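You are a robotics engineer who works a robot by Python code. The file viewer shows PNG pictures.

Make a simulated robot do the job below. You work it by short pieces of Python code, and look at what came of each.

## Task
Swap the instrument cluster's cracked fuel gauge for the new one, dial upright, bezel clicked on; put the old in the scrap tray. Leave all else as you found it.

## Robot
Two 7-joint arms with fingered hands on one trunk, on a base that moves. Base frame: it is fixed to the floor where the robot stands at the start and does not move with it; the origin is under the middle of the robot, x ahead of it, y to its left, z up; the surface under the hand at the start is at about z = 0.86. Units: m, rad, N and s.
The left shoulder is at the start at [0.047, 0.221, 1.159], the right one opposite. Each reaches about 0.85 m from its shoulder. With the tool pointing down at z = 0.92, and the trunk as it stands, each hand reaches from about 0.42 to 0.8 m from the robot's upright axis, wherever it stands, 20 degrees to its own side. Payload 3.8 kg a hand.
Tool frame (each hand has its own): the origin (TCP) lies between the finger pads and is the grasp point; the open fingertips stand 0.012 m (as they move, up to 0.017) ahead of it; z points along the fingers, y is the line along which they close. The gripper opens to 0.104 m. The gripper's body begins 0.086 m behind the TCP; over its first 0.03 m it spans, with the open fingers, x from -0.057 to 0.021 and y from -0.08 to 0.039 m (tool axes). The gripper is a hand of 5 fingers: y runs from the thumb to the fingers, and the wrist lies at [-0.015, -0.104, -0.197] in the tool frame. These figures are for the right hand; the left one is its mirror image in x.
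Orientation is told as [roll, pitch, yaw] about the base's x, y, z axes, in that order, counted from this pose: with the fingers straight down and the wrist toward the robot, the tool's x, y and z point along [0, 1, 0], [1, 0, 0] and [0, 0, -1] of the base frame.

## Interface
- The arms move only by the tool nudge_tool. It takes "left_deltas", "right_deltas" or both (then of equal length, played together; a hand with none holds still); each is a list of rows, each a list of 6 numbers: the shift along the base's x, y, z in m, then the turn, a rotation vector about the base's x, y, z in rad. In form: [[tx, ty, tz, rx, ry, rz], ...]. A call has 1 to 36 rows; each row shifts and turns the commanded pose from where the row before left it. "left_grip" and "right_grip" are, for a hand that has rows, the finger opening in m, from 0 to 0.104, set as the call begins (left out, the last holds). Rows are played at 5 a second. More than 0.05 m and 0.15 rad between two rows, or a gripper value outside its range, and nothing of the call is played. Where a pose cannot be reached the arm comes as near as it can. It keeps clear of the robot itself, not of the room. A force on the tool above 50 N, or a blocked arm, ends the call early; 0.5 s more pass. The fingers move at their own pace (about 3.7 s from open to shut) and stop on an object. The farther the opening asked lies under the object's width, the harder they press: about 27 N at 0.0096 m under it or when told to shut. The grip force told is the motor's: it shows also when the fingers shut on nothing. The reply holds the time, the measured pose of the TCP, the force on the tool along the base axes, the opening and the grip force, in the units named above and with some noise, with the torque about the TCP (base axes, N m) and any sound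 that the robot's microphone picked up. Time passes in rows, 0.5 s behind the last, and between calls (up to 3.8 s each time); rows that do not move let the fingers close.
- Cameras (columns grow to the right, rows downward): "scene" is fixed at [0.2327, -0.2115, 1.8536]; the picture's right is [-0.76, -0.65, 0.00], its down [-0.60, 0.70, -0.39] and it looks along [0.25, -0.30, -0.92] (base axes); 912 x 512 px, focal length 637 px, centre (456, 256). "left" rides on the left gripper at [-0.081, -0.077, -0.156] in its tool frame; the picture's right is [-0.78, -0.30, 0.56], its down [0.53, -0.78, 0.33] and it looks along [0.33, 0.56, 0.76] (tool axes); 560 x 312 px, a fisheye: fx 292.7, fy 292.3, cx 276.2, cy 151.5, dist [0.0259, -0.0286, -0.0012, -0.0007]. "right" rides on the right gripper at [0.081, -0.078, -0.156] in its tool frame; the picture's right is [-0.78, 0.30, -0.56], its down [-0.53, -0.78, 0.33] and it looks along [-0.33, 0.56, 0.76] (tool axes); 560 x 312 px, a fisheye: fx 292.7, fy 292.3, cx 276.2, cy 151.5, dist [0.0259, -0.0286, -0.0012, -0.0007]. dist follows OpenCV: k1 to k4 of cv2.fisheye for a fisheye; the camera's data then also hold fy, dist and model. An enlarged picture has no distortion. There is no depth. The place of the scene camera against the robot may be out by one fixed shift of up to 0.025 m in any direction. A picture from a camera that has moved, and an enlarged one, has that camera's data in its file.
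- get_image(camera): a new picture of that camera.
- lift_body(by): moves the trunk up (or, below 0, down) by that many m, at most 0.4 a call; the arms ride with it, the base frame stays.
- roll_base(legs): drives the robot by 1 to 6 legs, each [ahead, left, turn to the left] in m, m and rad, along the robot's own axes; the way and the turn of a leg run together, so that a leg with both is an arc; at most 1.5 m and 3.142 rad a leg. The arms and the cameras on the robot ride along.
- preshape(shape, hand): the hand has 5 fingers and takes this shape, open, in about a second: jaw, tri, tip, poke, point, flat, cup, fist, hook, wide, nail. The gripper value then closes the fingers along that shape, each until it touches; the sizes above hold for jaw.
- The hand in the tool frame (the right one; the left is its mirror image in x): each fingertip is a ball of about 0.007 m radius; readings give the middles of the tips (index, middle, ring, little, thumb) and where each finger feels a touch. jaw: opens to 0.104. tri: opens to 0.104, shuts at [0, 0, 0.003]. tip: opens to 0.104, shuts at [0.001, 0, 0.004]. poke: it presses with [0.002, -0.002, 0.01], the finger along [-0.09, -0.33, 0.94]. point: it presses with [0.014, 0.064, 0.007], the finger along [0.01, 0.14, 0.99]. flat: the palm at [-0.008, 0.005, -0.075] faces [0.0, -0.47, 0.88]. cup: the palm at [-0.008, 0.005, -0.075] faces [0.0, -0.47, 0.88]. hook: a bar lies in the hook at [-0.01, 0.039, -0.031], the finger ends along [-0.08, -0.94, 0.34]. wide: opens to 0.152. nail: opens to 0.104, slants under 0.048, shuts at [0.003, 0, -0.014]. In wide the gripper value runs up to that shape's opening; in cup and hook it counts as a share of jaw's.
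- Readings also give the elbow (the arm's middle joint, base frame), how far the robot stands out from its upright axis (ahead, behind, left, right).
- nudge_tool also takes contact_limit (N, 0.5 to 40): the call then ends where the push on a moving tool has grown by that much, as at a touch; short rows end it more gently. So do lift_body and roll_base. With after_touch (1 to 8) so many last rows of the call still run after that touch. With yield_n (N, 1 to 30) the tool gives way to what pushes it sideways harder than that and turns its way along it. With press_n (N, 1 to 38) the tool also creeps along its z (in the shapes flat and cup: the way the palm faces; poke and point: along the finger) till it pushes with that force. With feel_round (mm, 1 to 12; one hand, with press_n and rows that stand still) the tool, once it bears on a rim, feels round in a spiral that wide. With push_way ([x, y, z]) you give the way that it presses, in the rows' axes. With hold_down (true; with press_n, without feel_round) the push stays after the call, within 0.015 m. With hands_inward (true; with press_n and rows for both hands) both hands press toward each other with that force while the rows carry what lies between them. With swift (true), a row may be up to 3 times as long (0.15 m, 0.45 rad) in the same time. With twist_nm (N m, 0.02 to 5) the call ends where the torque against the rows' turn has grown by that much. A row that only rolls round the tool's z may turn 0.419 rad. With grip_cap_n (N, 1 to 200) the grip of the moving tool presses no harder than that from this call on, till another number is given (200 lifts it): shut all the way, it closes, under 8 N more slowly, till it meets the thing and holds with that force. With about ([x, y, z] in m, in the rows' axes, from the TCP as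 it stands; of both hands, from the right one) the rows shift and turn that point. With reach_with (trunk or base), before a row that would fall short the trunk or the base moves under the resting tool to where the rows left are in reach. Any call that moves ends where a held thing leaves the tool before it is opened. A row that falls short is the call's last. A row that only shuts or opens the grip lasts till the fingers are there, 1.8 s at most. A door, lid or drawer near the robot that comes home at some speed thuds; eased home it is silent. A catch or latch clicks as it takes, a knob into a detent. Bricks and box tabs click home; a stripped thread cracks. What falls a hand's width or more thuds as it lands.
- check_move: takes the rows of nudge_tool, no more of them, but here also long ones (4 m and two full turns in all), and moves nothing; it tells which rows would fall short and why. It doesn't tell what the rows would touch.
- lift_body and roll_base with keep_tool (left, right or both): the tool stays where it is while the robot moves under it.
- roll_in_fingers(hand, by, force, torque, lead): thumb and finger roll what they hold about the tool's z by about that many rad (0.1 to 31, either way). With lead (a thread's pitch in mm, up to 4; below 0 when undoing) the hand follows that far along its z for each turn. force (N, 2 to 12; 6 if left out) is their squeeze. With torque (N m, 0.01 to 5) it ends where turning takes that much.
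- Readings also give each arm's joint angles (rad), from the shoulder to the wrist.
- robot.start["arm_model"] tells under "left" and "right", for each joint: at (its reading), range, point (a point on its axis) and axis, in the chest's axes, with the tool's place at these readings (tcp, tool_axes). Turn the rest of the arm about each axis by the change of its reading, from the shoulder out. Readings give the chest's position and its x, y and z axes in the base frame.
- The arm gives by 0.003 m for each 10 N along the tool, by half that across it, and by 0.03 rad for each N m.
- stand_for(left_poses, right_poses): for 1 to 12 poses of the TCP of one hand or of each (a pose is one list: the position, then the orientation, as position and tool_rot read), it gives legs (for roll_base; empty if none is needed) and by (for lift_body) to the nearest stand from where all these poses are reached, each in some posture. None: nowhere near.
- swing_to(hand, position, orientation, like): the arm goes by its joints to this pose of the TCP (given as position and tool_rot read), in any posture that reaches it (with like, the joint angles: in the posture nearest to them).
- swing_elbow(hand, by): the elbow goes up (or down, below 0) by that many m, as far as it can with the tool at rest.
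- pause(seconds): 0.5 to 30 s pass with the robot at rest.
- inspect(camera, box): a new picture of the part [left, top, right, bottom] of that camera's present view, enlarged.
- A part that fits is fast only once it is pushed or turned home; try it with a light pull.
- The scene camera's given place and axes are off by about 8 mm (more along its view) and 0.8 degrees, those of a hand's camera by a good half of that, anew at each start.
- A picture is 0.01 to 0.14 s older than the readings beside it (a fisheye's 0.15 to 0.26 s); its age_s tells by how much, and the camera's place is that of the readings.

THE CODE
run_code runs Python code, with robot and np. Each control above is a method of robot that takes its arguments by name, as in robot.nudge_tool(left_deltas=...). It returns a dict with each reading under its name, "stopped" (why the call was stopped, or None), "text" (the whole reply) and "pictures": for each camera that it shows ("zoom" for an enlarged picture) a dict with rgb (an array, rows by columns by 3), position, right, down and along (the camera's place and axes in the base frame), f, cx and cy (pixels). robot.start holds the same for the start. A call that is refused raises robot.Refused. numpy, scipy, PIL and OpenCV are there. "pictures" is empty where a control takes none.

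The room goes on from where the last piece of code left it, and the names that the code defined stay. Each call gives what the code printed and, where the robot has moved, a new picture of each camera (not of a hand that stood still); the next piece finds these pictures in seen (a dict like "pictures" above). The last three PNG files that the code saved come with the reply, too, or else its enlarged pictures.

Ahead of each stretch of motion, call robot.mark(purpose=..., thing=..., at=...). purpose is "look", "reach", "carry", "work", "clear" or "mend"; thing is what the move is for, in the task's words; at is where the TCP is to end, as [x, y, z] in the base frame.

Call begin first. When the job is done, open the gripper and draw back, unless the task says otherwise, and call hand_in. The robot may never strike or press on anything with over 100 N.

Request:
begin()

```text
The code runs in /workdir/runs/start0.
time: 0.0
left_position: [0.507, -0.0616, 1.1191]
left_tool_rot: [0.0, -0.001, -0.001]
left_force: [0.6, -0.2, 0.7]
left_ft_torque: [0.06, 0.01, -0.01]
left_grip_width: 0.1036
left_grasp_force: 0.0
left_shape: jaw
left_fingertips: [[-0.0057, 0.0593, 0.0032], [0.0113, 0.0587, 0.0035], [0.0285, 0.0597, -0.0008], [0.0429, 0.0572, -0.0193], [0.0009, -0.0594, 0.0024]]
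left_joint angles: [1.504, 0.04, -0.897, 1.613, 0.639, -2.011, 1.042]
left_elbow: [0.3377, 0.2071, 1.122]
right_position: [0.3376, -0.4913, 1.0736]
right_tool_rot: [-0.001, 0.002, 0.003]
right_force: [-0.2, -0.2, -0.1]
right_ft_torque: [0.03, 0.0, -0.03]
right_grip_width: 0.1038
right_grasp_force: 0.1
right_shape: jaw
right_fingertips: [[0.0057, 0.0577, 0.0026], [-0.011, 0.0591, 0.0044], [-0.0282, 0.0587, 0.0011], [-0.0431, 0.0573, -0.0186], [0.0001, -0.0588, 0.002]]
right_joint angles: [0.065, 0.915, 0.991, 2.108, 1.218, -1.941, -0.035]
right_elbow: [0.0555, -0.4653, 0.999]
trunk travel left (down, up): [-0.236, 0.221]
robot x, y, heading: [0.0002, -0.0014, 0.002]
stands out: [0.583, 0.316, 0.295, 0.554]
chest position: [0.0076, -0.0006, 1.1633]
chest axes: [[0.9917, 0.0, -0.1285], [0.0, 1.0, 0.0001], [0.1285, -0.0001, 0.9917]]
at 0 s; pictures: scene, right, left
```

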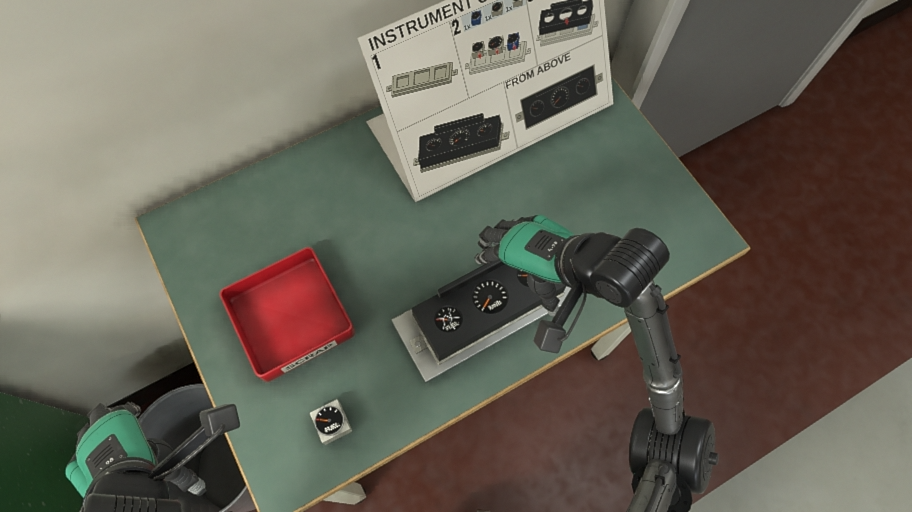

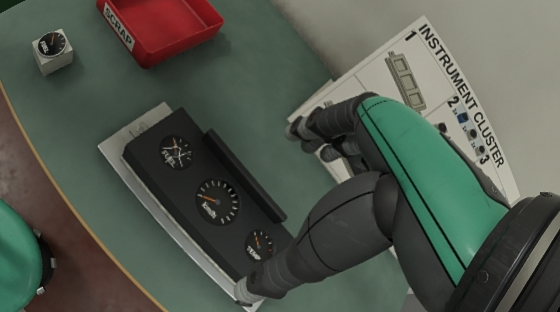

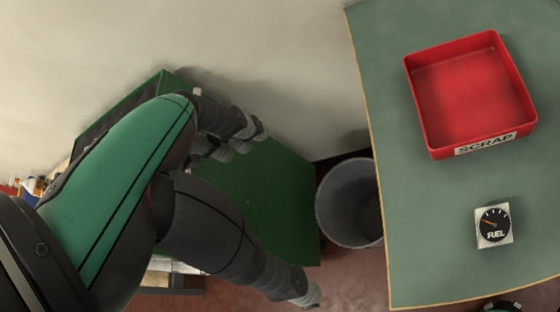

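```python
from PIL import Image
import json
print(robot.start.keys())
for k,v in robot.start['pictures'].items():
    print(k,{a:(b if a!='rgb' else b.shape) for a,b in v.items()})
def zoom(cam,box,name):
    r=robot.inspect(camera=cam,box=box)
    p=r['pictures']['zoom']
    Image.fromarray(p['rgb']).save(name)
    print(name,{a:(b if a!='rgb' else b.shape) for a,b in p.items()})
    return p
z1=zoom('scene',[350,0,630,205],'z1.png')
z2=zoom('scene',[380,240,580,390],'z2.png')
z3=zoom('scene',[290,385,380,455],'z3.png')
print(robot.start['arm_model'])
```

```text
dict_keys(['stopped', 'text', 'time', 'left_position', 'left_tool_rot', 'left_force', 'left_ft_torque', 'left_grip_width', 'left_grasp_force', 'left_shape', 'left_fingertips', 'left_joint angles', 'left_elbow', 'right_position', 'right_tool_rot', 'right_force', 'right_ft_torque', 'right_grip_width', 'right_grasp_force', 'right_shape', 'right_fingertips', 'right_joint angles', 'right_elbow', 'trunk travel left (down, up)', 'robot x, y, heading', 'stands out', 'chest position', 'chest axes', 'pictures', 'arm_model'])
scene {'position': array([ 0.2327, -0.2115,  1.8536]), 'right': array([-0.758 , -0.6523,  0.    ]), 'down': array([-0.6005,  0.6978, -0.3904]), 'along': array([ 0.2547, -0.2959, -0.9206]), 'f': 636.7, 'cx': 456.0, 'cy': 256.0, 'age_s': 0.117, 'rgb': (512, 912, 3)}
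right {'position': array([ 0.2617, -0.4093,  1.2308]), 'right': array([ 0.2972, -0.7762,  0.556 ]), 'down': array([-0.7756, -0.5359, -0.3335]), 'along': array([ 0.5569, -0.3322, -0.7613]), 'f': 292.7, 'cx': 276.2, 'cy': 151.5, 'fy': 292.3, 'dist': array([ 0.0259, -0.0286, -0.0012, -0.0007]), 'model': 'fisheye', 'age_s': 0.224, 'rgb': (312, 560, 3)}
left {'position': array([ 0.4304, -0.1429,  1.2744]), 'right': array([-0.2956, -0.777 , -0.5558]), 'down': array([-0.7772,  0.5339, -0.3331]), 'along': array([ 0.5555,  0.3336, -0.7617]), 'f': 292.7, 'cx': 276.2, 'cy': 151.5, 'fy': 292.3, 'dist': array([ 0.0259, -0.0286, -0.0012, -0.0007]), 'model': 'fisheye', 'age_s': 0.207, 'rgb': (312, 560, 3)}
z1.png {'position': array([ 0.2327, -0.2115,  1.8536]), 'right': array([-0.758 , -0.6523,  0.    ]), 'down': array([-0.6005,  0.6978, -0.3904]), 'along': array([ 0.2547, -0.2959, -0.9206]), 'f': 1590.2, 'cx': 371.1, 'cy': 639.4, 'age_s': 0.117, 'rgb': (512, 912, 3)}
z2.png {'position': array([ 0.2327, -0.2115,  1.8536]), 'right': array([-0.758 , -0.6523,  0.    ]), 'down': array([-0.6005,  0.6978, -0.3904]), 'along': array([ 0.2547, -0.2959, -0.9206]), 'f': 2173.3, 'cx': 374.1, 'cy': 54.6, 'age_s': 0.117, 'rgb': (512, 912, 3)}
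z3.png {'position': array([ 0.2327, -0.2115,  1.8536]), 'right': array([-0.758 , -0.6523,  0.    ]), 'down': array([-0.6005,  0.6978, -0.3904]), 'along': array([ 0.2547, -0.2959, -0.9206]), 'f': 4657.0, 'cx': 1341.0, 'cy': -943.5, 'age_s': 0.117, 'rgb': (512, 912, 3)}
{'left': {'at': [1.50482, 0.03979, -0.89658, 1.61338, 0.63897, -2.0101, 1.04231], 'range': [[-1.15192, 2.96706], [-0.40143, 2.56563], [-2.56563, 2.56563], [0.03491, 2.51327], [-2.86234, 2.86234], [-2.00713, 2.00713], [-3.00197, 3.00197]], 'point': [[0.0397, 0.1522, 0.0002], [0.0397, 0.2213, 0.0002], [0.1271, 0.2247, -0.0056], [0.333, 0.2098, -0.0006], [0.3657, 0.128, 0.0636], [0.3723, -0.0463, 0.2026], [0.4107, -0.0463, 0.1633]], 'axis': [[0.0, -1.0, 0.0001], [0.0657, 0.0001, 0.9978], [-0.997, -0.0398, 0.0657], [-0.0265, -0.6239, -0.7811], [-0.0295, 0.7815, -0.6232], [-0.6173, -0.5046, -0.6036], [-0.699, -0.0003, 0.7151]], 'slides': [False, False, False, False, False, False, False], 'tcp': [0.5011, -0.0613, 0.0204], 'tool_axes': [[-0.0005, 1.0, -0.0001], [0.9918, 0.0005, 0.1279], [0.1279, 0.0, -0.9918]]}, 'right': {'at': [0.06405, 0.91543, 0.99135, 2.10818, 1.21894, -1.94028, -0.03491], 'range': [[-1.15192, 2.96706], [-0.40143, 2.56563], [-2.56563, 2.56563], [0.03491, 2.51327], [-2.86234, 2.86234], [-2.00713, 2.00713], [-3.00197, 3.00197]], 'point': [[0.0397, -0.1519, 0.0003], [0.0397, -0.2209, 0.0003], [0.0431, -0.2904, -0.053], [0.066, -0.4676, -0.1567], [0.118, -0.4988, -0.0661], [0.2101, -0.506, 0.1369], [0.2486, -0.5059, 0.0977]], 'axis': [[0.0, -1.0, 0.0001], [-0.9979, 0.0, -0.0642], [0.0391, -0.7929, -0.6081], [-0.8629, -0.3337, 0.3796], [0.4128, -0.0322, 0.9102], [-0.0237, -0.9994, -0.0246], [0.7, 0.001, -0.7142]], 'slides': [False, False, False, False, False, False, False], 'tcp': [0.3391, -0.4908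, -0.0452], 'tool_axes': [[-0.0013, 1.0, 0.0001], [0.9916, 0.0012, 0.1292], [0.1292, 0.0003, -0.9916]]}}
at 0 s; pictures: z1.png, z2.png, z3.png
```

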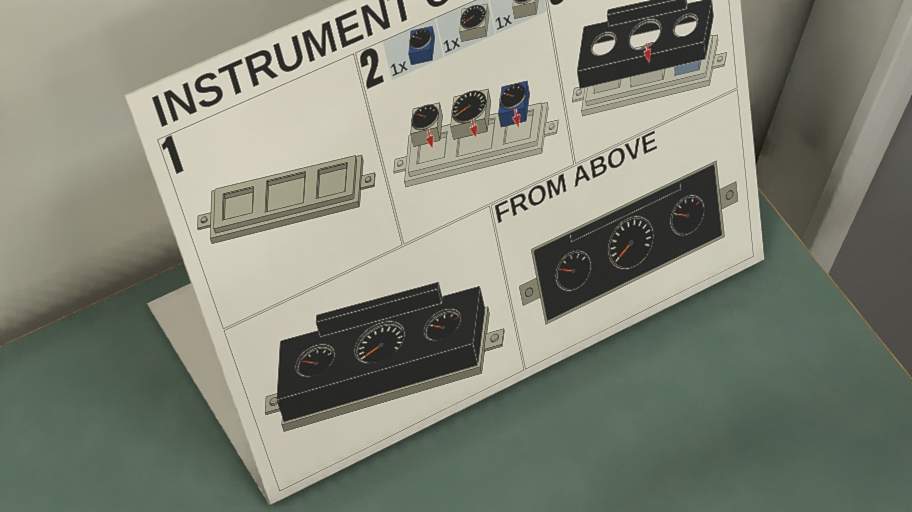

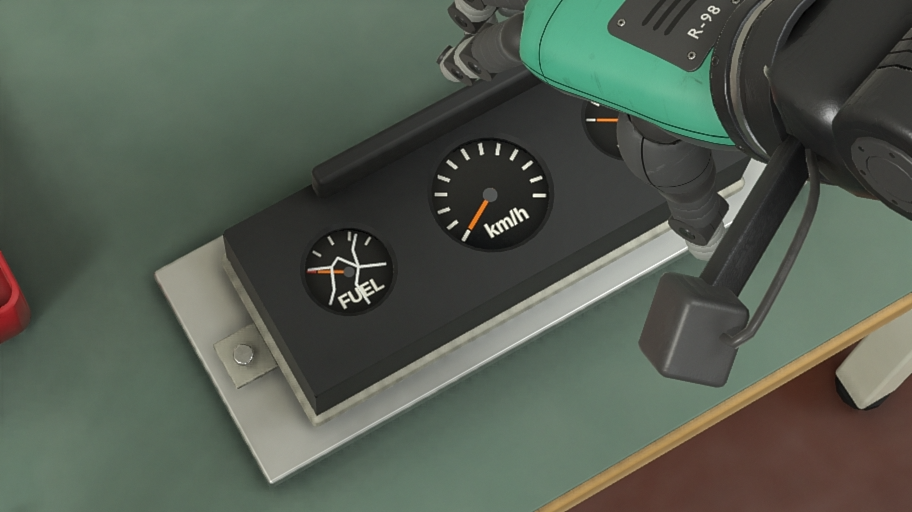

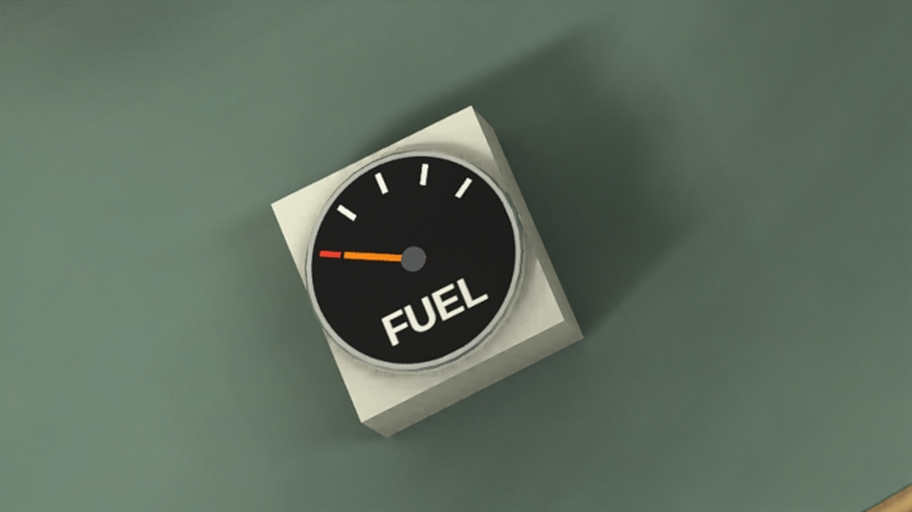

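```python
r1=zoom('right',[90,90,320,312],'z1.png')
r2=zoom('right',[370,10,530,200],'z2.png')
s1=zoom('scene',[440,0,610,96],'z3.png')
```

```text
z1.png {'position': array([ 0.2617, -0.4093,  1.2308]), 'right': array([ 0.2972, -0.7762,  0.556 ]), 'down': array([-0.7756, -0.5359, -0.3335]), 'along': array([ 0.5569, -0.3322, -0.7613]), 'f': 556.1, 'cx': 466.9, 'cy': 146.7, 'age_s': 0.224, 'rgb': (560, 560, 3)}
z2.png {'position': array([ 0.2617, -0.4093,  1.2308]), 'right': array([ 0.2972, -0.7762,  0.556 ]), 'down': array([-0.7756, -0.5359, -0.3335]), 'along': array([ 0.5569, -0.3322, -0.7613]), 'f': 549.7, 'cx': -183.7, 'cy': 424.7, 'age_s': 0.224, 'rgb': (560, 560, 3)}
z3.png {'position': array([ 0.2327, -0.2115,  1.8536]), 'right': array([-0.758 , -0.6523,  0.    ]), 'down': array([-0.6005,  0.6978, -0.3904]), 'along': array([ 0.2547, -0.2959, -0.9206]), 'f': 3395.8, 'cx': 88.0, 'cy': 1365.3, 'age_s': 0.117, 'rgb': (512, 912, 3)}
at 0 s; pictures: z1.png, z2.png, z3.png
```

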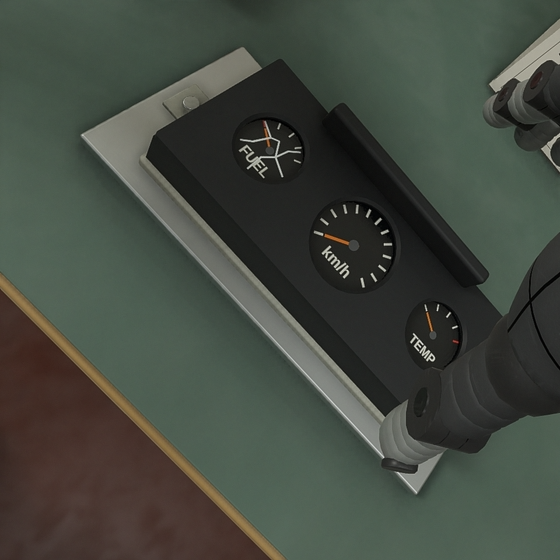

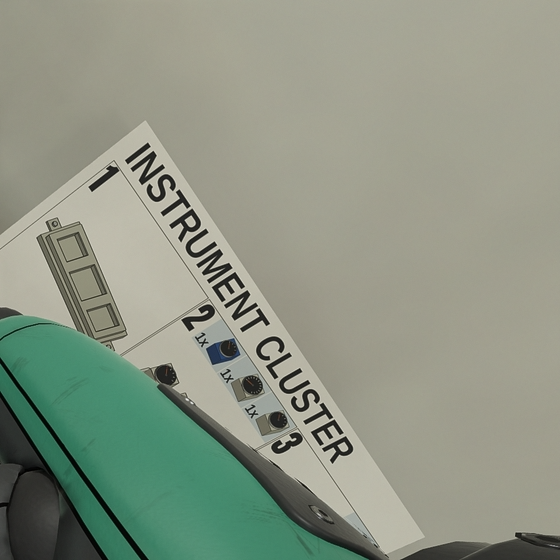

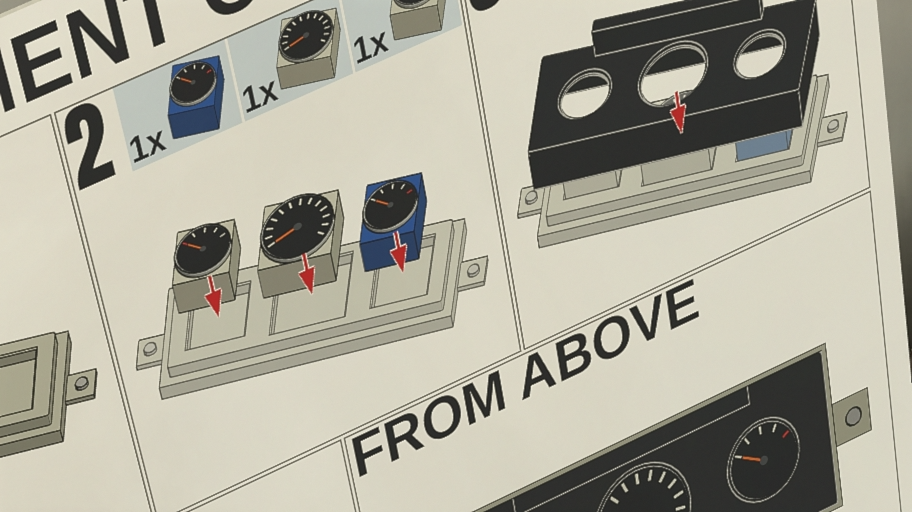

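```python
s2=zoom('scene',[385,50,535,180],'z1.png')
r3=zoom('right',[15,15,95,85],'z2.png')
l1=zoom('left',[455,190,535,260],'z3.png')
```

```text
z1.png {'position': array([ 0.2327, -0.2115,  1.8536]), 'right': array([-0.758 , -0.6523,  0.    ]), 'down': array([-0.6005,  0.6978, -0.3904]), 'along': array([ 0.2547, -0.2959, -0.9206]), 'f': 2507.6, 'cx': 440.2, 'cy': 811.3, 'age_s': 0.117, 'rgb': (512, 912, 3)}
z2.png {'position': array([ 0.2617, -0.4093,  1.2308]), 'right': array([ 0.2972, -0.7762,  0.556 ]), 'down': array([-0.7756, -0.5359, -0.3335]), 'along': array([ 0.5569, -0.3322, -0.7613]), 'f': 803.0, 'cx': 1139.5, 'cy': 684.6, 'age_s': 0.224, 'rgb': (560, 560, 3)}
z3.png {'position': array([ 0.4304, -0.1429,  1.2744]), 'right': array([-0.2956, -0.777 , -0.5558]), 'down': array([-0.7772,  0.5339, -0.3331]), 'along': array([ 0.5555,  0.3336, -0.7617]), 'f': 904.3, 'cx': -633.0, 'cy': -38.8, 'age_s': 0.207, 'rgb': (560, 560, 3)}
at 0 s; pictures: z1.png, z2.png, z3.png
```

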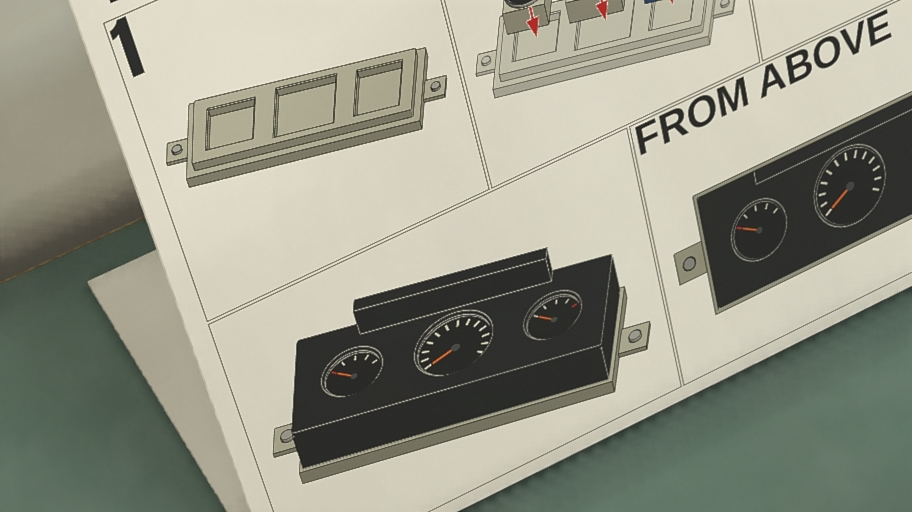

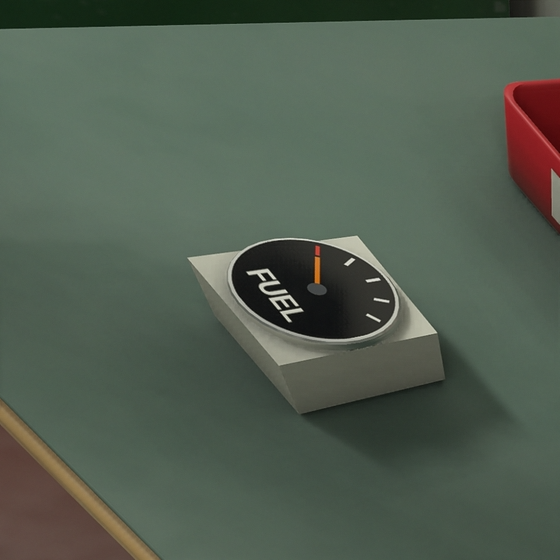

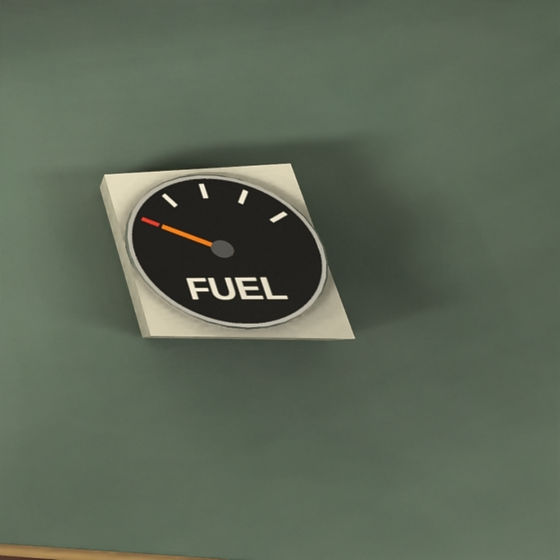

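```python
import cv2
from scipy.spatial.transform import Rotation as Rot
np.set_printoptions(precision=4,suppress=True,linewidth=160)
def ray(p,u,v):
    if p.get('model')=='fisheye':
        K=np.array([[p['f'],0,p['cx']],[0,p['fy'],p['cy']],[0,0,1.]])
        q=cv2.fisheye.undistortPoints(np.array([[[u,v]]],float),K,np.array(p['dist'],float))[0,0]
        x,y=q
    else:
        x=(u-p['cx'])/p['f'];y=(v-p['cy'])/p['f']
    d=np.array(p['right'])*x+np.array(p['down'])*y+np.array(p['along'])
    return np.array(p['position']),d/np.linalg.norm(d)
def onz(p,u,v,z):
    o,d=ray(p,u,v);return o+d*(z-o[2])/d[2]
def tri(*obs):
    A=np.zeros((3,3));b=np.zeros(3);rs=[]
    for p,u,v in obs:
        o,d=ray(p,u,v);M=np.eye(3)-np.outer(d,d);A+=M;b+=M@o;rs.append((o,M))
    X=np.linalg.solve(A,b)
    return X,np.array([np.linalg.norm(M@(X-o)) for o,M in rs])
def proj(p,X):
    d=np.array(X)-p['position'];c=np.array([d@p['right'],d@p['down'],d@p['along']])
    if p.get('model')=='fisheye':
        K=np.array([[p['f'],0,p['cx']],[0,p['fy'],p['cy']],[0,0,1.]])
        return cv2.fisheye.projectPoints(c.reshape(1,1,3),np.zeros(3),np.zeros(3),K,np.array(p['dist'],float))[0][0,0]
    return np.array([p['cx']+p['f']*c[0]/c[2],p['cy']+p['f']*c[1]/c[2]])
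G={'A':[(z3,271,205),(r3,358,236),(l1,104,174)],'B':[(z3,472,106),(r3,438,334),(l1,290,163)],'C':[(z3,563,320),(r3,279,365),(l1,355,339)],'D':[(z3,361,422),(r3,187,257),(l1,149,337)],'hub':[(z3,413,259),(r3,317,290),(l1,222,249)],"C'":[(z3,583,338),(r3,301,414)]}
for k,o in G.items():
    print(k,tri(*o), tri(*o[1:])if len(o)>2 else '', tri(*o[:2]))
Cc={'fuelhub':[(z2,349,271),(r1,270,150)],'kmhub':[(z2,490,195),(r1,354,245)],'bolt':[(z2,243,354),(r1,190,101)],'plateFL':[(z2,155,272),(r1,244,47)],'plateNL':[(z2,271,483),(r1,81,136)],'bezFL':[(z2,223,231),(r1,281,59)],'bezNL':[(z2,314,396),(r1,156,132)],'bezNLb':[(z2,317,415),(r1,146,155)]}
for k,o in Cc.items(): print(k,tri(*o))
```

```text
A (array([ 0.4792, -0.1906,  0.8976]), array([0.0172, 0.007 , 0.0108])) (array([ 0.4694, -0.194 ,  0.8988]), array([0.0009, 0.0009])) (array([ 0.4945, -0.182 ,  0.8749]), array([0.0093, 0.0093]))
B (array([ 0.462 , -0.2313,  0.8991]), array([0.0174, 0.0077, 0.0105])) (array([ 0.4525, -0.2343,  0.8991]), array([0.0007, 0.0007])) (array([ 0.4784, -0.2234,  0.871 ]), array([0.0093, 0.0093]))
C (array([ 0.4175, -0.2132,  0.9024]), array([0.0176, 0.0087, 0.0099])) (array([ 0.4085, -0.2161,  0.9   ]), array([0.0012, 0.0012])) (array([ 0.4307, -0.2054,  0.8759]), array([0.0105, 0.0105]))
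D (array([ 0.4343, -0.1726,  0.9006]), array([0.0175, 0.008 , 0.0103])) (array([ 0.4253, -0.1753,  0.899 ]), array([0.0014, 0.0014])) (array([ 0.4469, -0.1644,  0.879 ]), array([0.0105, 0.0105]))
hub (array([ 0.4481, -0.2019,  0.9039]), array([0.0175, 0.008 , 0.0104])) (array([ 0.4388, -0.205 ,  0.9032]), array([0.0009, 0.0009])) (array([ 0.4625, -0.1936,  0.8794]), array([0.01, 0.01]))
C' (array([ 0.4313, -0.2055,  0.8456]), array([0.0105, 0.0105]))  (array([ 0.4313, -0.2055,  0.8456]), array([0.0105, 0.0105]))
fuelhub (array([ 0.4439, -0.4373,  0.8461]), array([0.0046, 0.0046]))
kmhub (array([ 0.4294, -0.5333,  0.7946]), array([0.0019, 0.0019]))
bolt (array([ 0.4559, -0.3749,  0.8288]), array([0.0075, 0.0075]))
plateFL (array([ 0.5211, -0.3798,  0.8212]), array([0.005, 0.005]))
plateNL (array([ 0.3995, -0.3374,  0.8319]), array([0.0105, 0.0105]))
bezFL (array([ 0.4972, -0.4079,  0.8717]), array([0.004, 0.004]))
bezNL (array([ 0.4071, -0.3746,  0.8731]), array([0.008, 0.008]))
bezNLb (array([ 0.4055, -0.3747,  0.8365]), array([0.0091, 0.0091]))
at 0 s; pictures: none, as the robot has not moved
```

```python
ts=zoom('scene',[205,240,375,390],'z1.png')
tr=zoom('right',[90,0,230,80],'z2.png')
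tl=zoom('left',[395,20,545,170],'z3.png')
```

```text
z1.png {'position': array([ 0.2327, -0.2115,  1.8536]), 'right': array([-0.758 , -0.6523,  0.    ]), 'down': array([-0.6005,  0.6978, -0.3904]), 'along': array([ 0.2547, -0.2959, -0.9206]), 'f': 2173.3, 'cx': 1022.6, 'cy': 54.6, 'age_s': 0.117, 'rgb': (512, 912, 3)}
z2.png {'position': array([ 0.2617, -0.4093,  1.2308]), 'right': array([ 0.2972, -0.7762,  0.556 ]), 'down': array([-0.7756, -0.5359, -0.3335]), 'along': array([ 0.5569, -0.3322, -0.7613]), 'f': 843.5, 'cx': 696.6, 'cy': 669.6, 'age_s': 0.224, 'rgb': (560, 560, 3)}
z3.png {'position': array([ 0.4304, -0.1429,  1.2744]), 'right': array([-0.2956, -0.777 , -0.5558]), 'down': array([-0.7772,  0.5339, -0.3331]), 'along': array([ 0.5555,  0.3336, -0.7617]), 'f': 525.1, 'cx': -225.2, 'cy': 448.4, 'age_s': 0.207, 'rgb': (560, 560, 3)}
at 0 s; pictures: z1.png, z2.png, z3.png
```

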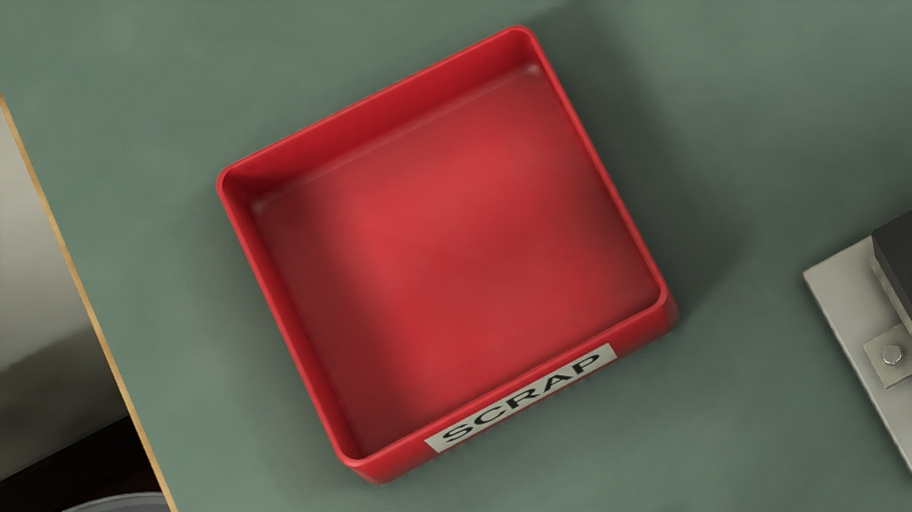

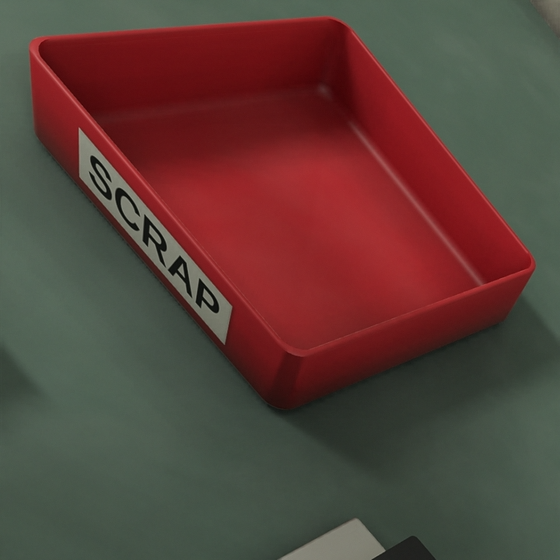

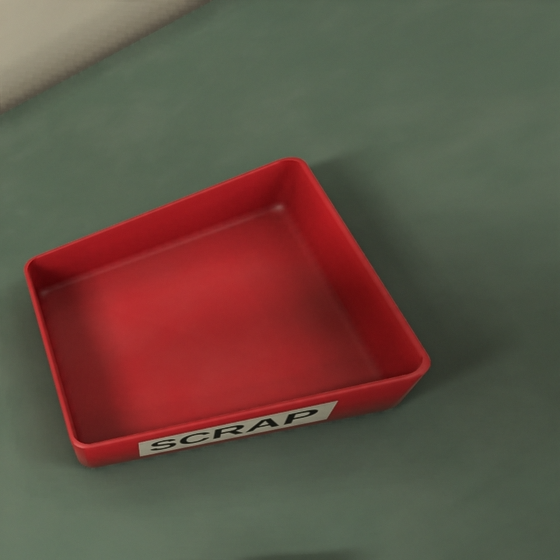

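```python
from scipy.optimize import least_squares
for p in (z1,z2,z3,s1,s2,ts): p['cam']='scene'
for p in (r1,r2,r3,tr): p['cam']='right'
for p in (l1,tl): p['cam']='left'
P0=robot.start['pictures']
for k in P0: P0[k]['cam']=k
def zoom(cam,box,name):
    r=robot.inspect(camera=cam,box=box)
    p=r['pictures']['zoom'];p['cam']=cam
    Image.fromarray(p['rgb']).save(name)
    return p
CAL={k:np.zeros(6) for k in ('scene','left','right')}
def cor(p,cal=None):
    c=(cal or CAL)[p['cam']]
    R=np.array([p['right'],p['down'],p['along']]).T
    R2=R@Rot.from_rotvec(c[3:]).as_matrix()
    q=dict(p);q['position']=p['position']+R@c[:3];q['right'],q['down'],q['along']=R2.T
    return q
OBS={}
for k,o in G.items(): OBS['g'+k]=list(o)
OBS.update({k:list(o) for k,o in Cc.items()})
OBS.update({'lTL':[(ts,424,440),(tr,79,128),(tl,139,443)],'lTR':[(ts,609,343),(tr,232,306),(tl,338,401)],'lBR':[(ts,617,357),(tr,225,345),(tl,327,419)],'lBL':[(ts,438,453),(tr,79,177),(tl,140,457)],
'tNL':[(ts,352,463),(tr,35,41),(tl,78,445)],'tNR':[(ts,665,298),(tr,297,353),(tl,427,367)],'tFR':[(ts,523,28),(tr,532,265),(tl,296,159)],'tFL':[(ts,220,178),(tr,338,19),(tl,27,264)]})
SAMEZ=[['gA','gB','gC','gD'],['lTL','lTR'],['lBL','lBR'],['tNL','tNR','tFR','tFL'],['fuelhub','kmhub'],['plateFL','plateNL'],['bezFL','bezNL']]
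EXTRA=[]
def bundle(verbose=True):
    names=list(OBS)
    X0=np.array([tri(*[(cor(p),u,v) for p,u,v in OBS[k]])[0] for k in names])
    def f(x):
        cal={'scene':x[:6],'left':x[6:12],'right':x[12:18]}
        X=dict(zip(names,x[18:].reshape(-1,3)))
        r=[x[:3]/0.015,x[3:6]/0.010,x[6:9]/0.003,x[9:12]/0.005,x[12:15]/0.003,x[15:18]/0.005]
        cache={}
        for k in names:
            for p,u,v in OBS[k]:
                if id(p) not in cache: cache[id(p)]=cor(p,cal)
                o,d=ray(cache[id(p)],u,v);w=X[k]-o
                r.append((w-d*(w@d))/(0.0012 if k[0]=='t' and k[1] in 'NF' else 0.0005))
        for g in SAMEZ:
            z=np.array([X[k][2] for k in g]);r.append((z-z.mean())/0.0003)
        for e in EXTRA: r.append(np.atleast_1d(e(X,cal)))
        return np.concatenate(r)
    x0=np.concatenate([CAL['scene'],CAL['left'],CAL['right'],X0.ravel()])
    s=least_squares(f,x0)
    x=s.x
    CAL.update({'scene':x[:6],'left':x[6:12],'right':x[12:18]})
    X=dict(zip(names,x[18:].reshape(-1,3)))
    sd=np.sqrt(np.diag(np.linalg.inv(s.jac.T@s.jac)))[18:].reshape(-1,3)
    if verbose:
        print('cost',s.cost,CAL)
        for k,e in zip(names,sd): print(k,X[k],e,tri(*[(cor(p),u,v) for p,u,v in OBS[k]])[1])
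    return X
X=bundle()
a=zoom('scene',[385,285,485,385],'z1.png')
b=zoom('right',[95,95,225,200],'z2.png')
c=zoom('right',[200,170,310,312],'z3.png')
```

```text
cost 6.933038421829504 {'scene': array([ 0.0108,  0.0055, -0.0003, -0.007 ,  0.0115, -0.0036]), 'left': array([ 0.0009, -0.0004,  0.0014,  0.002 , -0.0018, -0.0001]), 'right': array([ 0.0003, -0.0005, -0.0015,  0.0024, -0.0011,  0.0006])}
gA [ 0.4698 -0.1931  0.9013] [0.003  0.0027 0.0054] [0.0002 0.     0.0002]
gB [ 0.4532 -0.2332  0.9013] [0.0029 0.0025 0.0054] [0.0002 0.0001 0.0002]
gC [ 0.4096 -0.215   0.9014] [0.0026 0.0026 0.0054] [0.0001 0.0001 0.0001]
gD [ 0.4261 -0.1748  0.9014] [0.0027 0.0028 0.0054] [0.0003 0.0001 0.0004]
ghub [ 0.4396 -0.204   0.9053] [0.0028 0.0026 0.0054] [0.0001 0.0002 0.0001]
gC' [ 0.4099 -0.2151  0.8734] [0.0027 0.0026 0.0059] [0.0002 0.0002]
fuelhub [ 0.4039 -0.4273  0.9275] [0.0028 0.0031 0.0055] [0.0002 0.0002]
kmhub [ 0.3793 -0.4958  0.9275] [0.0027 0.0038 0.0055] [0.0001 0.0001]
bolt [ 0.4217 -0.3748  0.8911] [0.0028 0.0027 0.0058] [0.0002 0.0002]
plateFL [ 0.4812 -0.3791  0.8807] [0.0032 0.0028 0.0058] [0.0002 0.0002]
plateNL [ 0.3748 -0.341   0.8806] [0.0025 0.0026 0.0058] [0.0002 0.0002]
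bezFL [ 0.4577 -0.404   0.9304] [0.003  0.0029 0.0051] [0.0001 0.0001]
bezNL [ 0.3783 -0.3748  0.9304] [0.0025 0.0027 0.0051] [0.0003 0.0003]
bezNLb [ 0.377  -0.3747  0.8974] [0.0026 0.0027 0.0058] [0. 0.]
lTL [ 0.5465 -0.2103  0.9087] [0.0037 0.0026 0.0054] [0.0002 0.0001 0.0002]
lTR [ 0.5167 -0.2935  0.9088] [0.0034 0.0025 0.0054] [0.0003 0.0001 0.0002]
lBR [ 0.5169 -0.2937  0.8833] [0.0035 0.0025 0.0058] [0.0002 0.0001 0.0001]
lBL [ 0.5463 -0.2102  0.8832] [0.0038 0.0027 0.0058] [0.0001 0.0001 0.0002]
tNL [ 0.5607 -0.1828  0.9171] [0.0039 0.0029 0.0054] [0.0008 0.0008 0.0007]
tNR [ 0.51   -0.3244  0.9171] [0.0034 0.0026 0.0054] [0.0007 0.0002 0.0006]
tFR [ 0.6501 -0.3739  0.9171] [0.005  0.003  0.0054] [0.0006 0.0005 0.0004]
tFL [ 0.7008 -0.2322  0.9171] [0.0056 0.0028 0.0054] [0.0004 0.0002 0.0003]
at 0 s; pictures: z1.png, z2.png, z3.png
```

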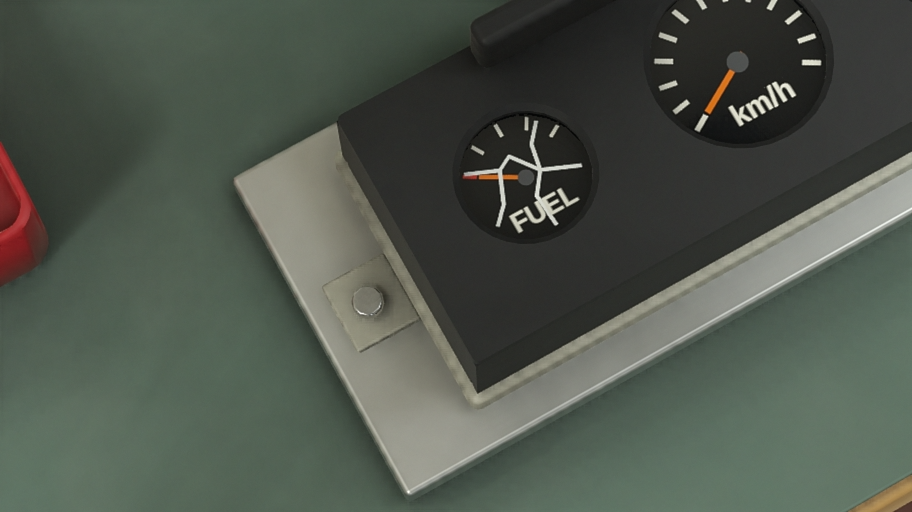

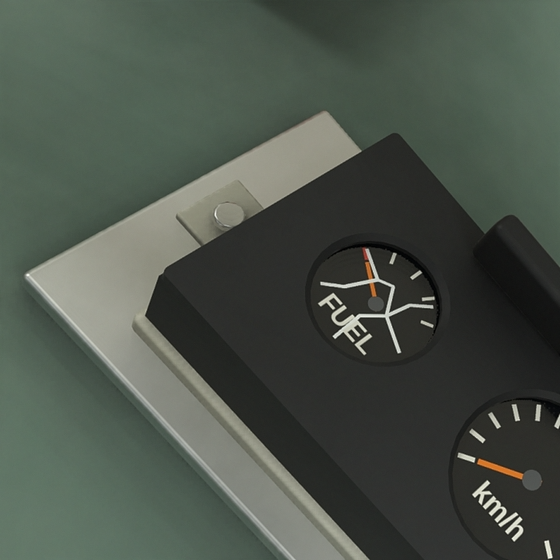

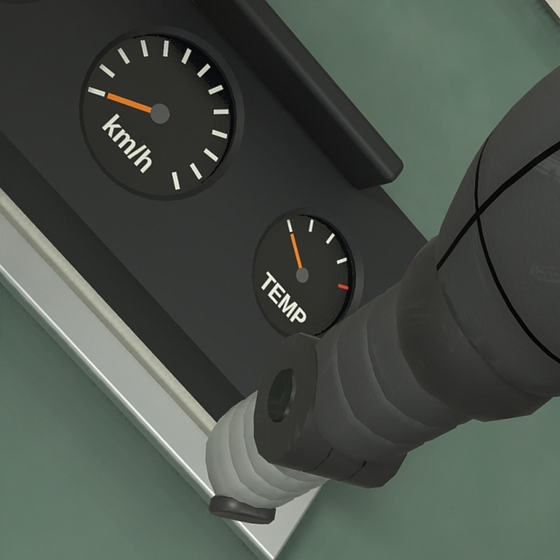

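```python
sa,rb,rc=a,b,c
def T(*o): return tri(*[(cor(p),u,v) for p,u,v in o])
def Z(p,u,v,z): return onz(cor(p),u,v,z)
fh=T((sa,526,177),(rb,376,303));kh=T((sa,738,62),(rb,532,480),(rc,160,113));print(fh,kh)
th=Z(rc,302,274,kh[0][2]);print(th)
d=fh[0]-th;yaw=np.arctan2(d[1],d[0])-np.pi/2;print('yaw',yaw,np.degrees(yaw),np.linalg.norm(d))
U=np.array([np.cos(yaw),np.sin(yaw),0]);V=np.array([-np.sin(yaw),np.cos(yaw),0])
def uv(p,o=np.zeros(3)): 
    q=np.array(p)-o;return np.array([q@U,q@V,p[2]])
K=kh[0]
for n,o in {'FL':[(sa,337,119),(rb,396,132)],'NL':[(sa,475,361),(rb,162,271)],'NLb':[(sa,478,392),(rb,146,316)],'baseNL':[(sa,477,405),(rb,133,317)],'ridge far top':[(sa,471,22),(rb,513,214)],'ridge near bot':[(sa,483,66),(rb,474,256)],'ridge near top':[(sa,483,42),(rb,496,227)]}.items():
    x,e=T(*o);print(n,uv(x,K),e)
print('ridge R near bot',uv(Z(rc,358,189,0.9304),K))
S=P0['scene']
for n,(u_,v_,z_) in {'edge1':(300,509,.872),'edge2':(749,248,.872),'farL':(137,217,.872),'foot1':(600,358,.07),'foot2':(362,500,.07),'cardL':(416,201,.872),'cardR':(613,105,.872)}.items():
    x=Z(S,u_,v_,z_);print(n,x,uv(x))
print('K',uv(K),'fuel',uv(fh[0]),'new',uv(X['ghub']))
L=[[*fh[0][:2],0.915,0,0,yaw],[*fh[0][:2],1.0,0,0,yaw],[0.44,-0.204,0.89,0,0,-0.39],[0.605,-0.278,0.9,0,0,yaw],[0.605,-0.278,1.0,0,0,yaw]]
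Rr=[[*K[:2],0.915,0,0,yaw],[*(K-0.22*V)[:2],1.0,0,0,yaw]]
print(robot.stand_for(left_poses=L,right_poses=Rr))
```

```text
(array([ 0.4037, -0.4272,  0.9276]), array([0., 0.])) (array([ 0.3792, -0.4959,  0.9274]), array([0.    , 0.0001, 0.0001]))
[ 0.3548 -0.5642  0.9274]
yaw -0.3425467942185838 -19.626485594461162 0.14547146828321764
FL [0.042  0.1132 0.9321] [0.0002 0.0002]
NL [-0.0418  0.1133  0.9311] [0.0003 0.0003]
NLb [-0.0422  0.113   0.8939] [0.0002 0.0002]
baseNL [-0.045   0.115   0.8929] [0. 0.]
ridge far top [0.0419 0.0677 0.9538] [0.0001 0.0001]
ridge near bot [0.0366 0.0669 0.9273] [0.0002 0.0002]
ridge near top [0.0351 0.0676 0.9524] [0.0003 0.0003]
ridge R near bot [ 0.0358 -0.0689  0.9304]
edge1 [ 0.3911 -0.089   0.872 ] [0.3983 0.0476 0.872 ]
edge2 [ 0.114 -0.866  0.872] [ 0.3982 -0.7774  0.872 ]
farL [ 0.9338 -0.2307  0.872 ] [0.957  0.0964 0.872 ]
foot1 [ 0.1725 -0.8207  0.07  ] [ 0.4381 -0.715   0.07  ]
foot2 [ 0.4237 -0.1066  0.07  ] [0.4348 0.0419 0.07  ]
cardL [ 0.5968 -0.5641  0.872 ] [ 0.7516 -0.3309  0.872 ]
cardR [ 0.4552 -0.9525  0.872 ] [ 0.7486 -0.7442  0.872 ]
K [ 0.5237 -0.3397  0.9274] fuel [ 0.5237 -0.2668  0.9276] new [ 0.4826 -0.0445  0.9053]
{'stopped': None, 'text': 'legs: [[0.0, -0.15, 0.0], [0.0, 0.0, -0.262]]\nby: 0.0', 'legs': [[0.0, -0.15, 0.0], [0.0, 0.0, -0.262]], 'by': 0.0, 'pictures': {}}
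at 0 s; pictures: scene
```

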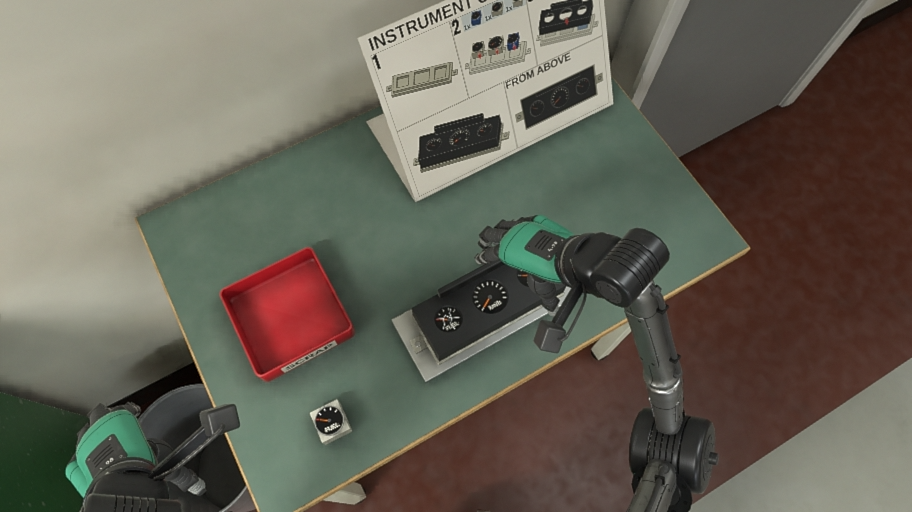

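```python
_=zoom('scene',[620,330,912,512],'z1.png')
_=zoom('scene',[330,380,660,512],'z2.png')
_=zoom('left',[0,200,400,312],'z3.png')
```

```text
at 0 s; pictures: z1.png, z2.png, z3.png
```

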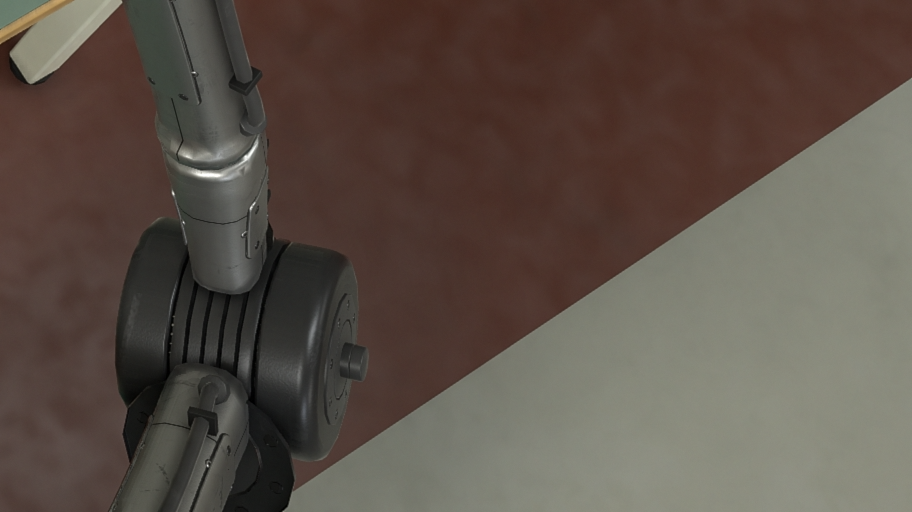

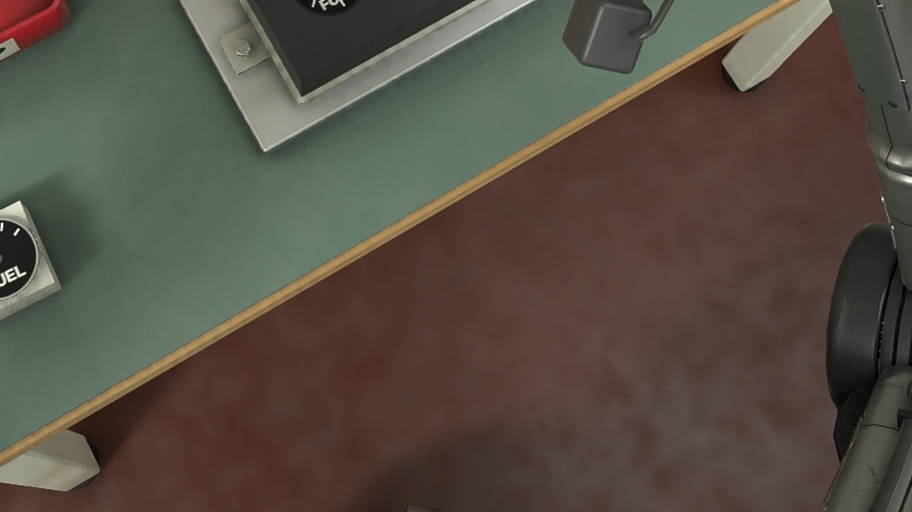

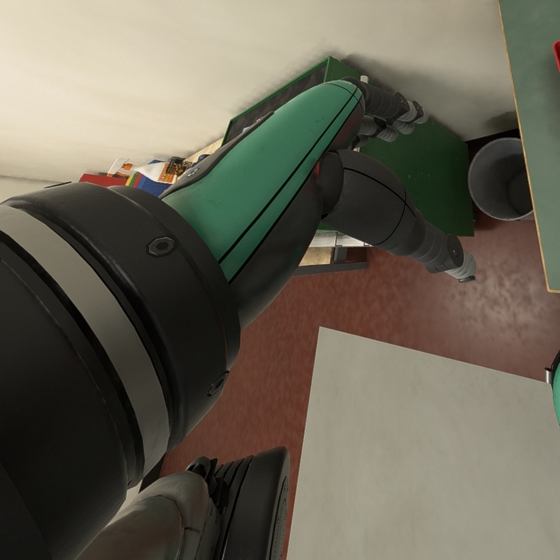

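```python
print(uv(Z(_,320,326,0)),uv(Z(_,545,380,0)))
R0=np.array([[0,1,0],[1,0,0],[0,0,-1.]]).T
last=dict(robot.start)
def pose(h,r=None):
    r=r or last
    return np.array(r[h+'_position']),Rot.from_euler('xyz',r[h+'_tool_rot'])
def W(u,v,z): return U*u+V*v+np.array([0,0,z])
def YAW(a): return Rot.from_euler('z',a)
def path(p0,R0_,pts,R1,n=None,step=0.035,blend=0.03):
    P=[np.array(p0,float)]+[np.array(p,float) for p in pts]
    D=[P[0]]
    for i in range(1,len(P)-1):
        a_,b_,c_=P[i-1],P[i],P[i+1]
        la,lc=np.linalg.norm(a_-b_),np.linalg.norm(c_-b_)
        s=b_+(a_-b_)*min(blend/la,0.5);e=b_+(c_-b_)*min(blend/lc,0.5)
        for t in np.linspace(0,1,12): D.append((1-t)**2*s+2*t*(1-t)*b_+t*t*e)
    D.append(P[-1]);D=np.array(D)
    s=np.r_[0,np.cumsum(np.linalg.norm(np.diff(D,axis=0),axis=1))]
    rv=(R1*R0_.inv()).as_rotvec()
    if n is None: n=int(max(2,np.ceil(1.5*s[-1]/step),np.ceil(1.5*np.linalg.norm(rv)/0.1)))
    t=np.linspace(0,1,n+1);e=3*t**2-2*t**3
    Q=np.array([np.interp(e*s[-1],s,D[:,k]) for k in range(3)]).T
    return np.c_[np.diff(Q,axis=0),np.outer(np.diff(e),rv)].tolist()
def rows(h,pts,R1,**k):
    p,R=pose(h);return path(p,R,pts,R1,**k)
def show(r,hs=('left','right')):
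    print('t',r.get('time'),'stopped:',r['stopped'])
    for h in hs:
        print(h,*[f"{k}={r.get(h+'_'+k)}" for k in ('position','tool_rot','force','ft_torque','grip_width','grasp_force')])
    known=set(robot.start)
    for k in r:
        if k not in known: print(' ',k,':',r[k])
def do(fn,hs=('left','right'),**k):
    r=fn(**k);last.update(r);show(r,hs);return r
pl=W(0.49,-0.04,1.02);pr=W(0.5237,-0.333,0.995)
Lr=rows('left',[pl],YAW(yaw),n=8);Rr=rows('right',[pr],YAW(yaw),n=8)
print(robot.check_move(left_deltas=Lr,right_deltas=Rr)['text'])
```

```text
[-0.0193  1.7856  0.    ] [-0.0175  0.3654  0.    ]
every row is in reach
left fingertips at the last pose, as now bent (base frame): [[0.501, -0.227, 1.017], [0.507, -0.211, 1.016], [0.514, -0.195, 1.02], [0.516, -0.18, 1.039], [0.393, -0.182, 1.018]]
right fingertips at the last pose, as now bent (base frame): [[0.438, -0.503, 0.994], [0.434, -0.519, 0.993], [0.428, -0.535, 0.997], [0.421, -0.549, 1.016], [0.326, -0.469, 0.994]]
at 0 s; pictures: scene
```

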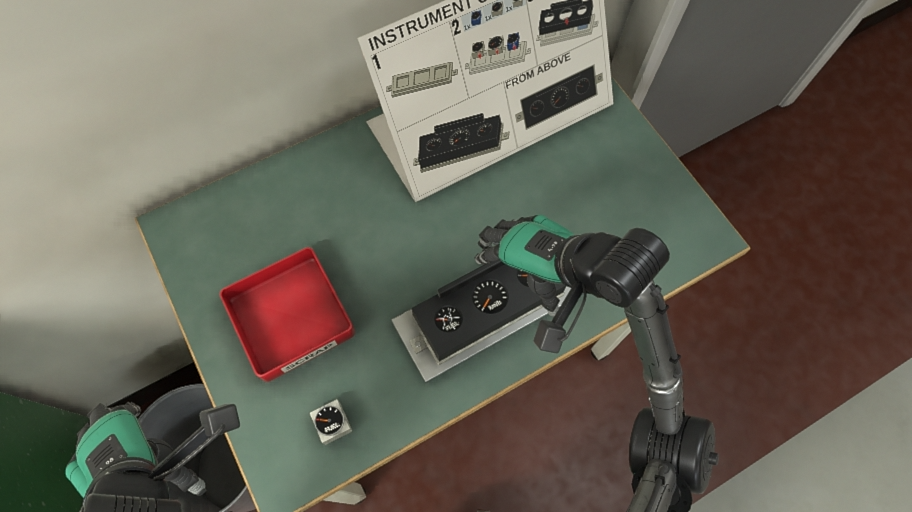

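```python
robot.mark(purpose='reach',thing='bezel',at=pr.tolist())
r=do(robot.nudge_tool,left_deltas=Lr,right_deltas=Rr)
print(r['text'])
```

```text
t 2.1 stopped: None
left position=[0.4485, -0.2015, 1.0208] tool_rot=[-0.002, 0.002, -0.342] force=[-0.8, -1.3, 0.1] ft_torque=[0.01, 0.04, 0.0] grip_width=0.1036 grasp_force=0.2
right position=[0.3812, -0.4883, 0.9956] tool_rot=[0.003, 0.0, -0.344] force=[0.0, -0.1, -0.3] ft_torque=[-0.01, 0.02, -0.01] grip_width=0.1038 grasp_force=0.1
  left joints allow a turn about the tool's z of : [2.094, -0.873]
  right joints allow a turn about the tool's z of : [2.443, -2.094]
time: 2.1
left_position: [0.4485, -0.2015, 1.0208]
left_tool_rot: [-0.002, 0.002, -0.342]
left_force: [-0.8, -1.3, 0.1]
left_ft_torque: [0.01, 0.04, 0.0]
left_grip_width: 0.1036
left_grasp_force: 0.2
left_shape: jaw
left_fingertips: [[-0.0057, 0.0593, 0.0032], [0.0113, 0.0587, 0.0035], [0.0285, 0.0597, -0.0008], [0.0429, 0.0572, -0.0193], [0.0009, -0.0594, 0.0024]]
left_joint angles: [1.693, -0.068, -1.4, 1.536, 0.949, -1.525, 1.222]
left_elbow: [0.3359, 0.1724, 1.1602]
right_position: [0.3812, -0.4883, 0.9956]
right_tool_rot: [0.003, 0.0, -0.344]
right_force: [0.0, -0.1, -0.3]
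right_ft_torque: [-0.01, 0.02, -0.01]
right_grip_width: 0.1038
right_grasp_force: 0.1
right_shape: jaw
right_fingertips: [[0.0057, 0.0577, 0.0026], [-0.011, 0.0591, 0.0044], [-0.0282, 0.0587, 0.0011], [-0.0431, 0.0573, -0.0186], [0.0001, -0.0588, 0.002]]
right_joint angles: [-0.164, 0.883, 0.834, 2.183, 0.932, -1.658, 0.323]
right_elbow: [0.0171, -0.4622, 0.9905]
left joints allow a turn about the tool's z of: [2.094, -0.873]
right joints allow a turn about the tool's z of: [2.443, -2.094]
trunk travel left (down, up): [-0.236, 0.221]
robot x, y, heading: [0.0002, -0.0014, 0.002]
stands out: [0.527, 0.316, 0.295, 0.557]
chest position: [0.0074, -0.0005, 1.1635]
chest axes: [[0.9918, 0.0, -0.1281], [0.0, 1.0, 0.0001], [0.1281, -0.0001, 0.9918]]
at 2 s; pictures: scene, right, left
```

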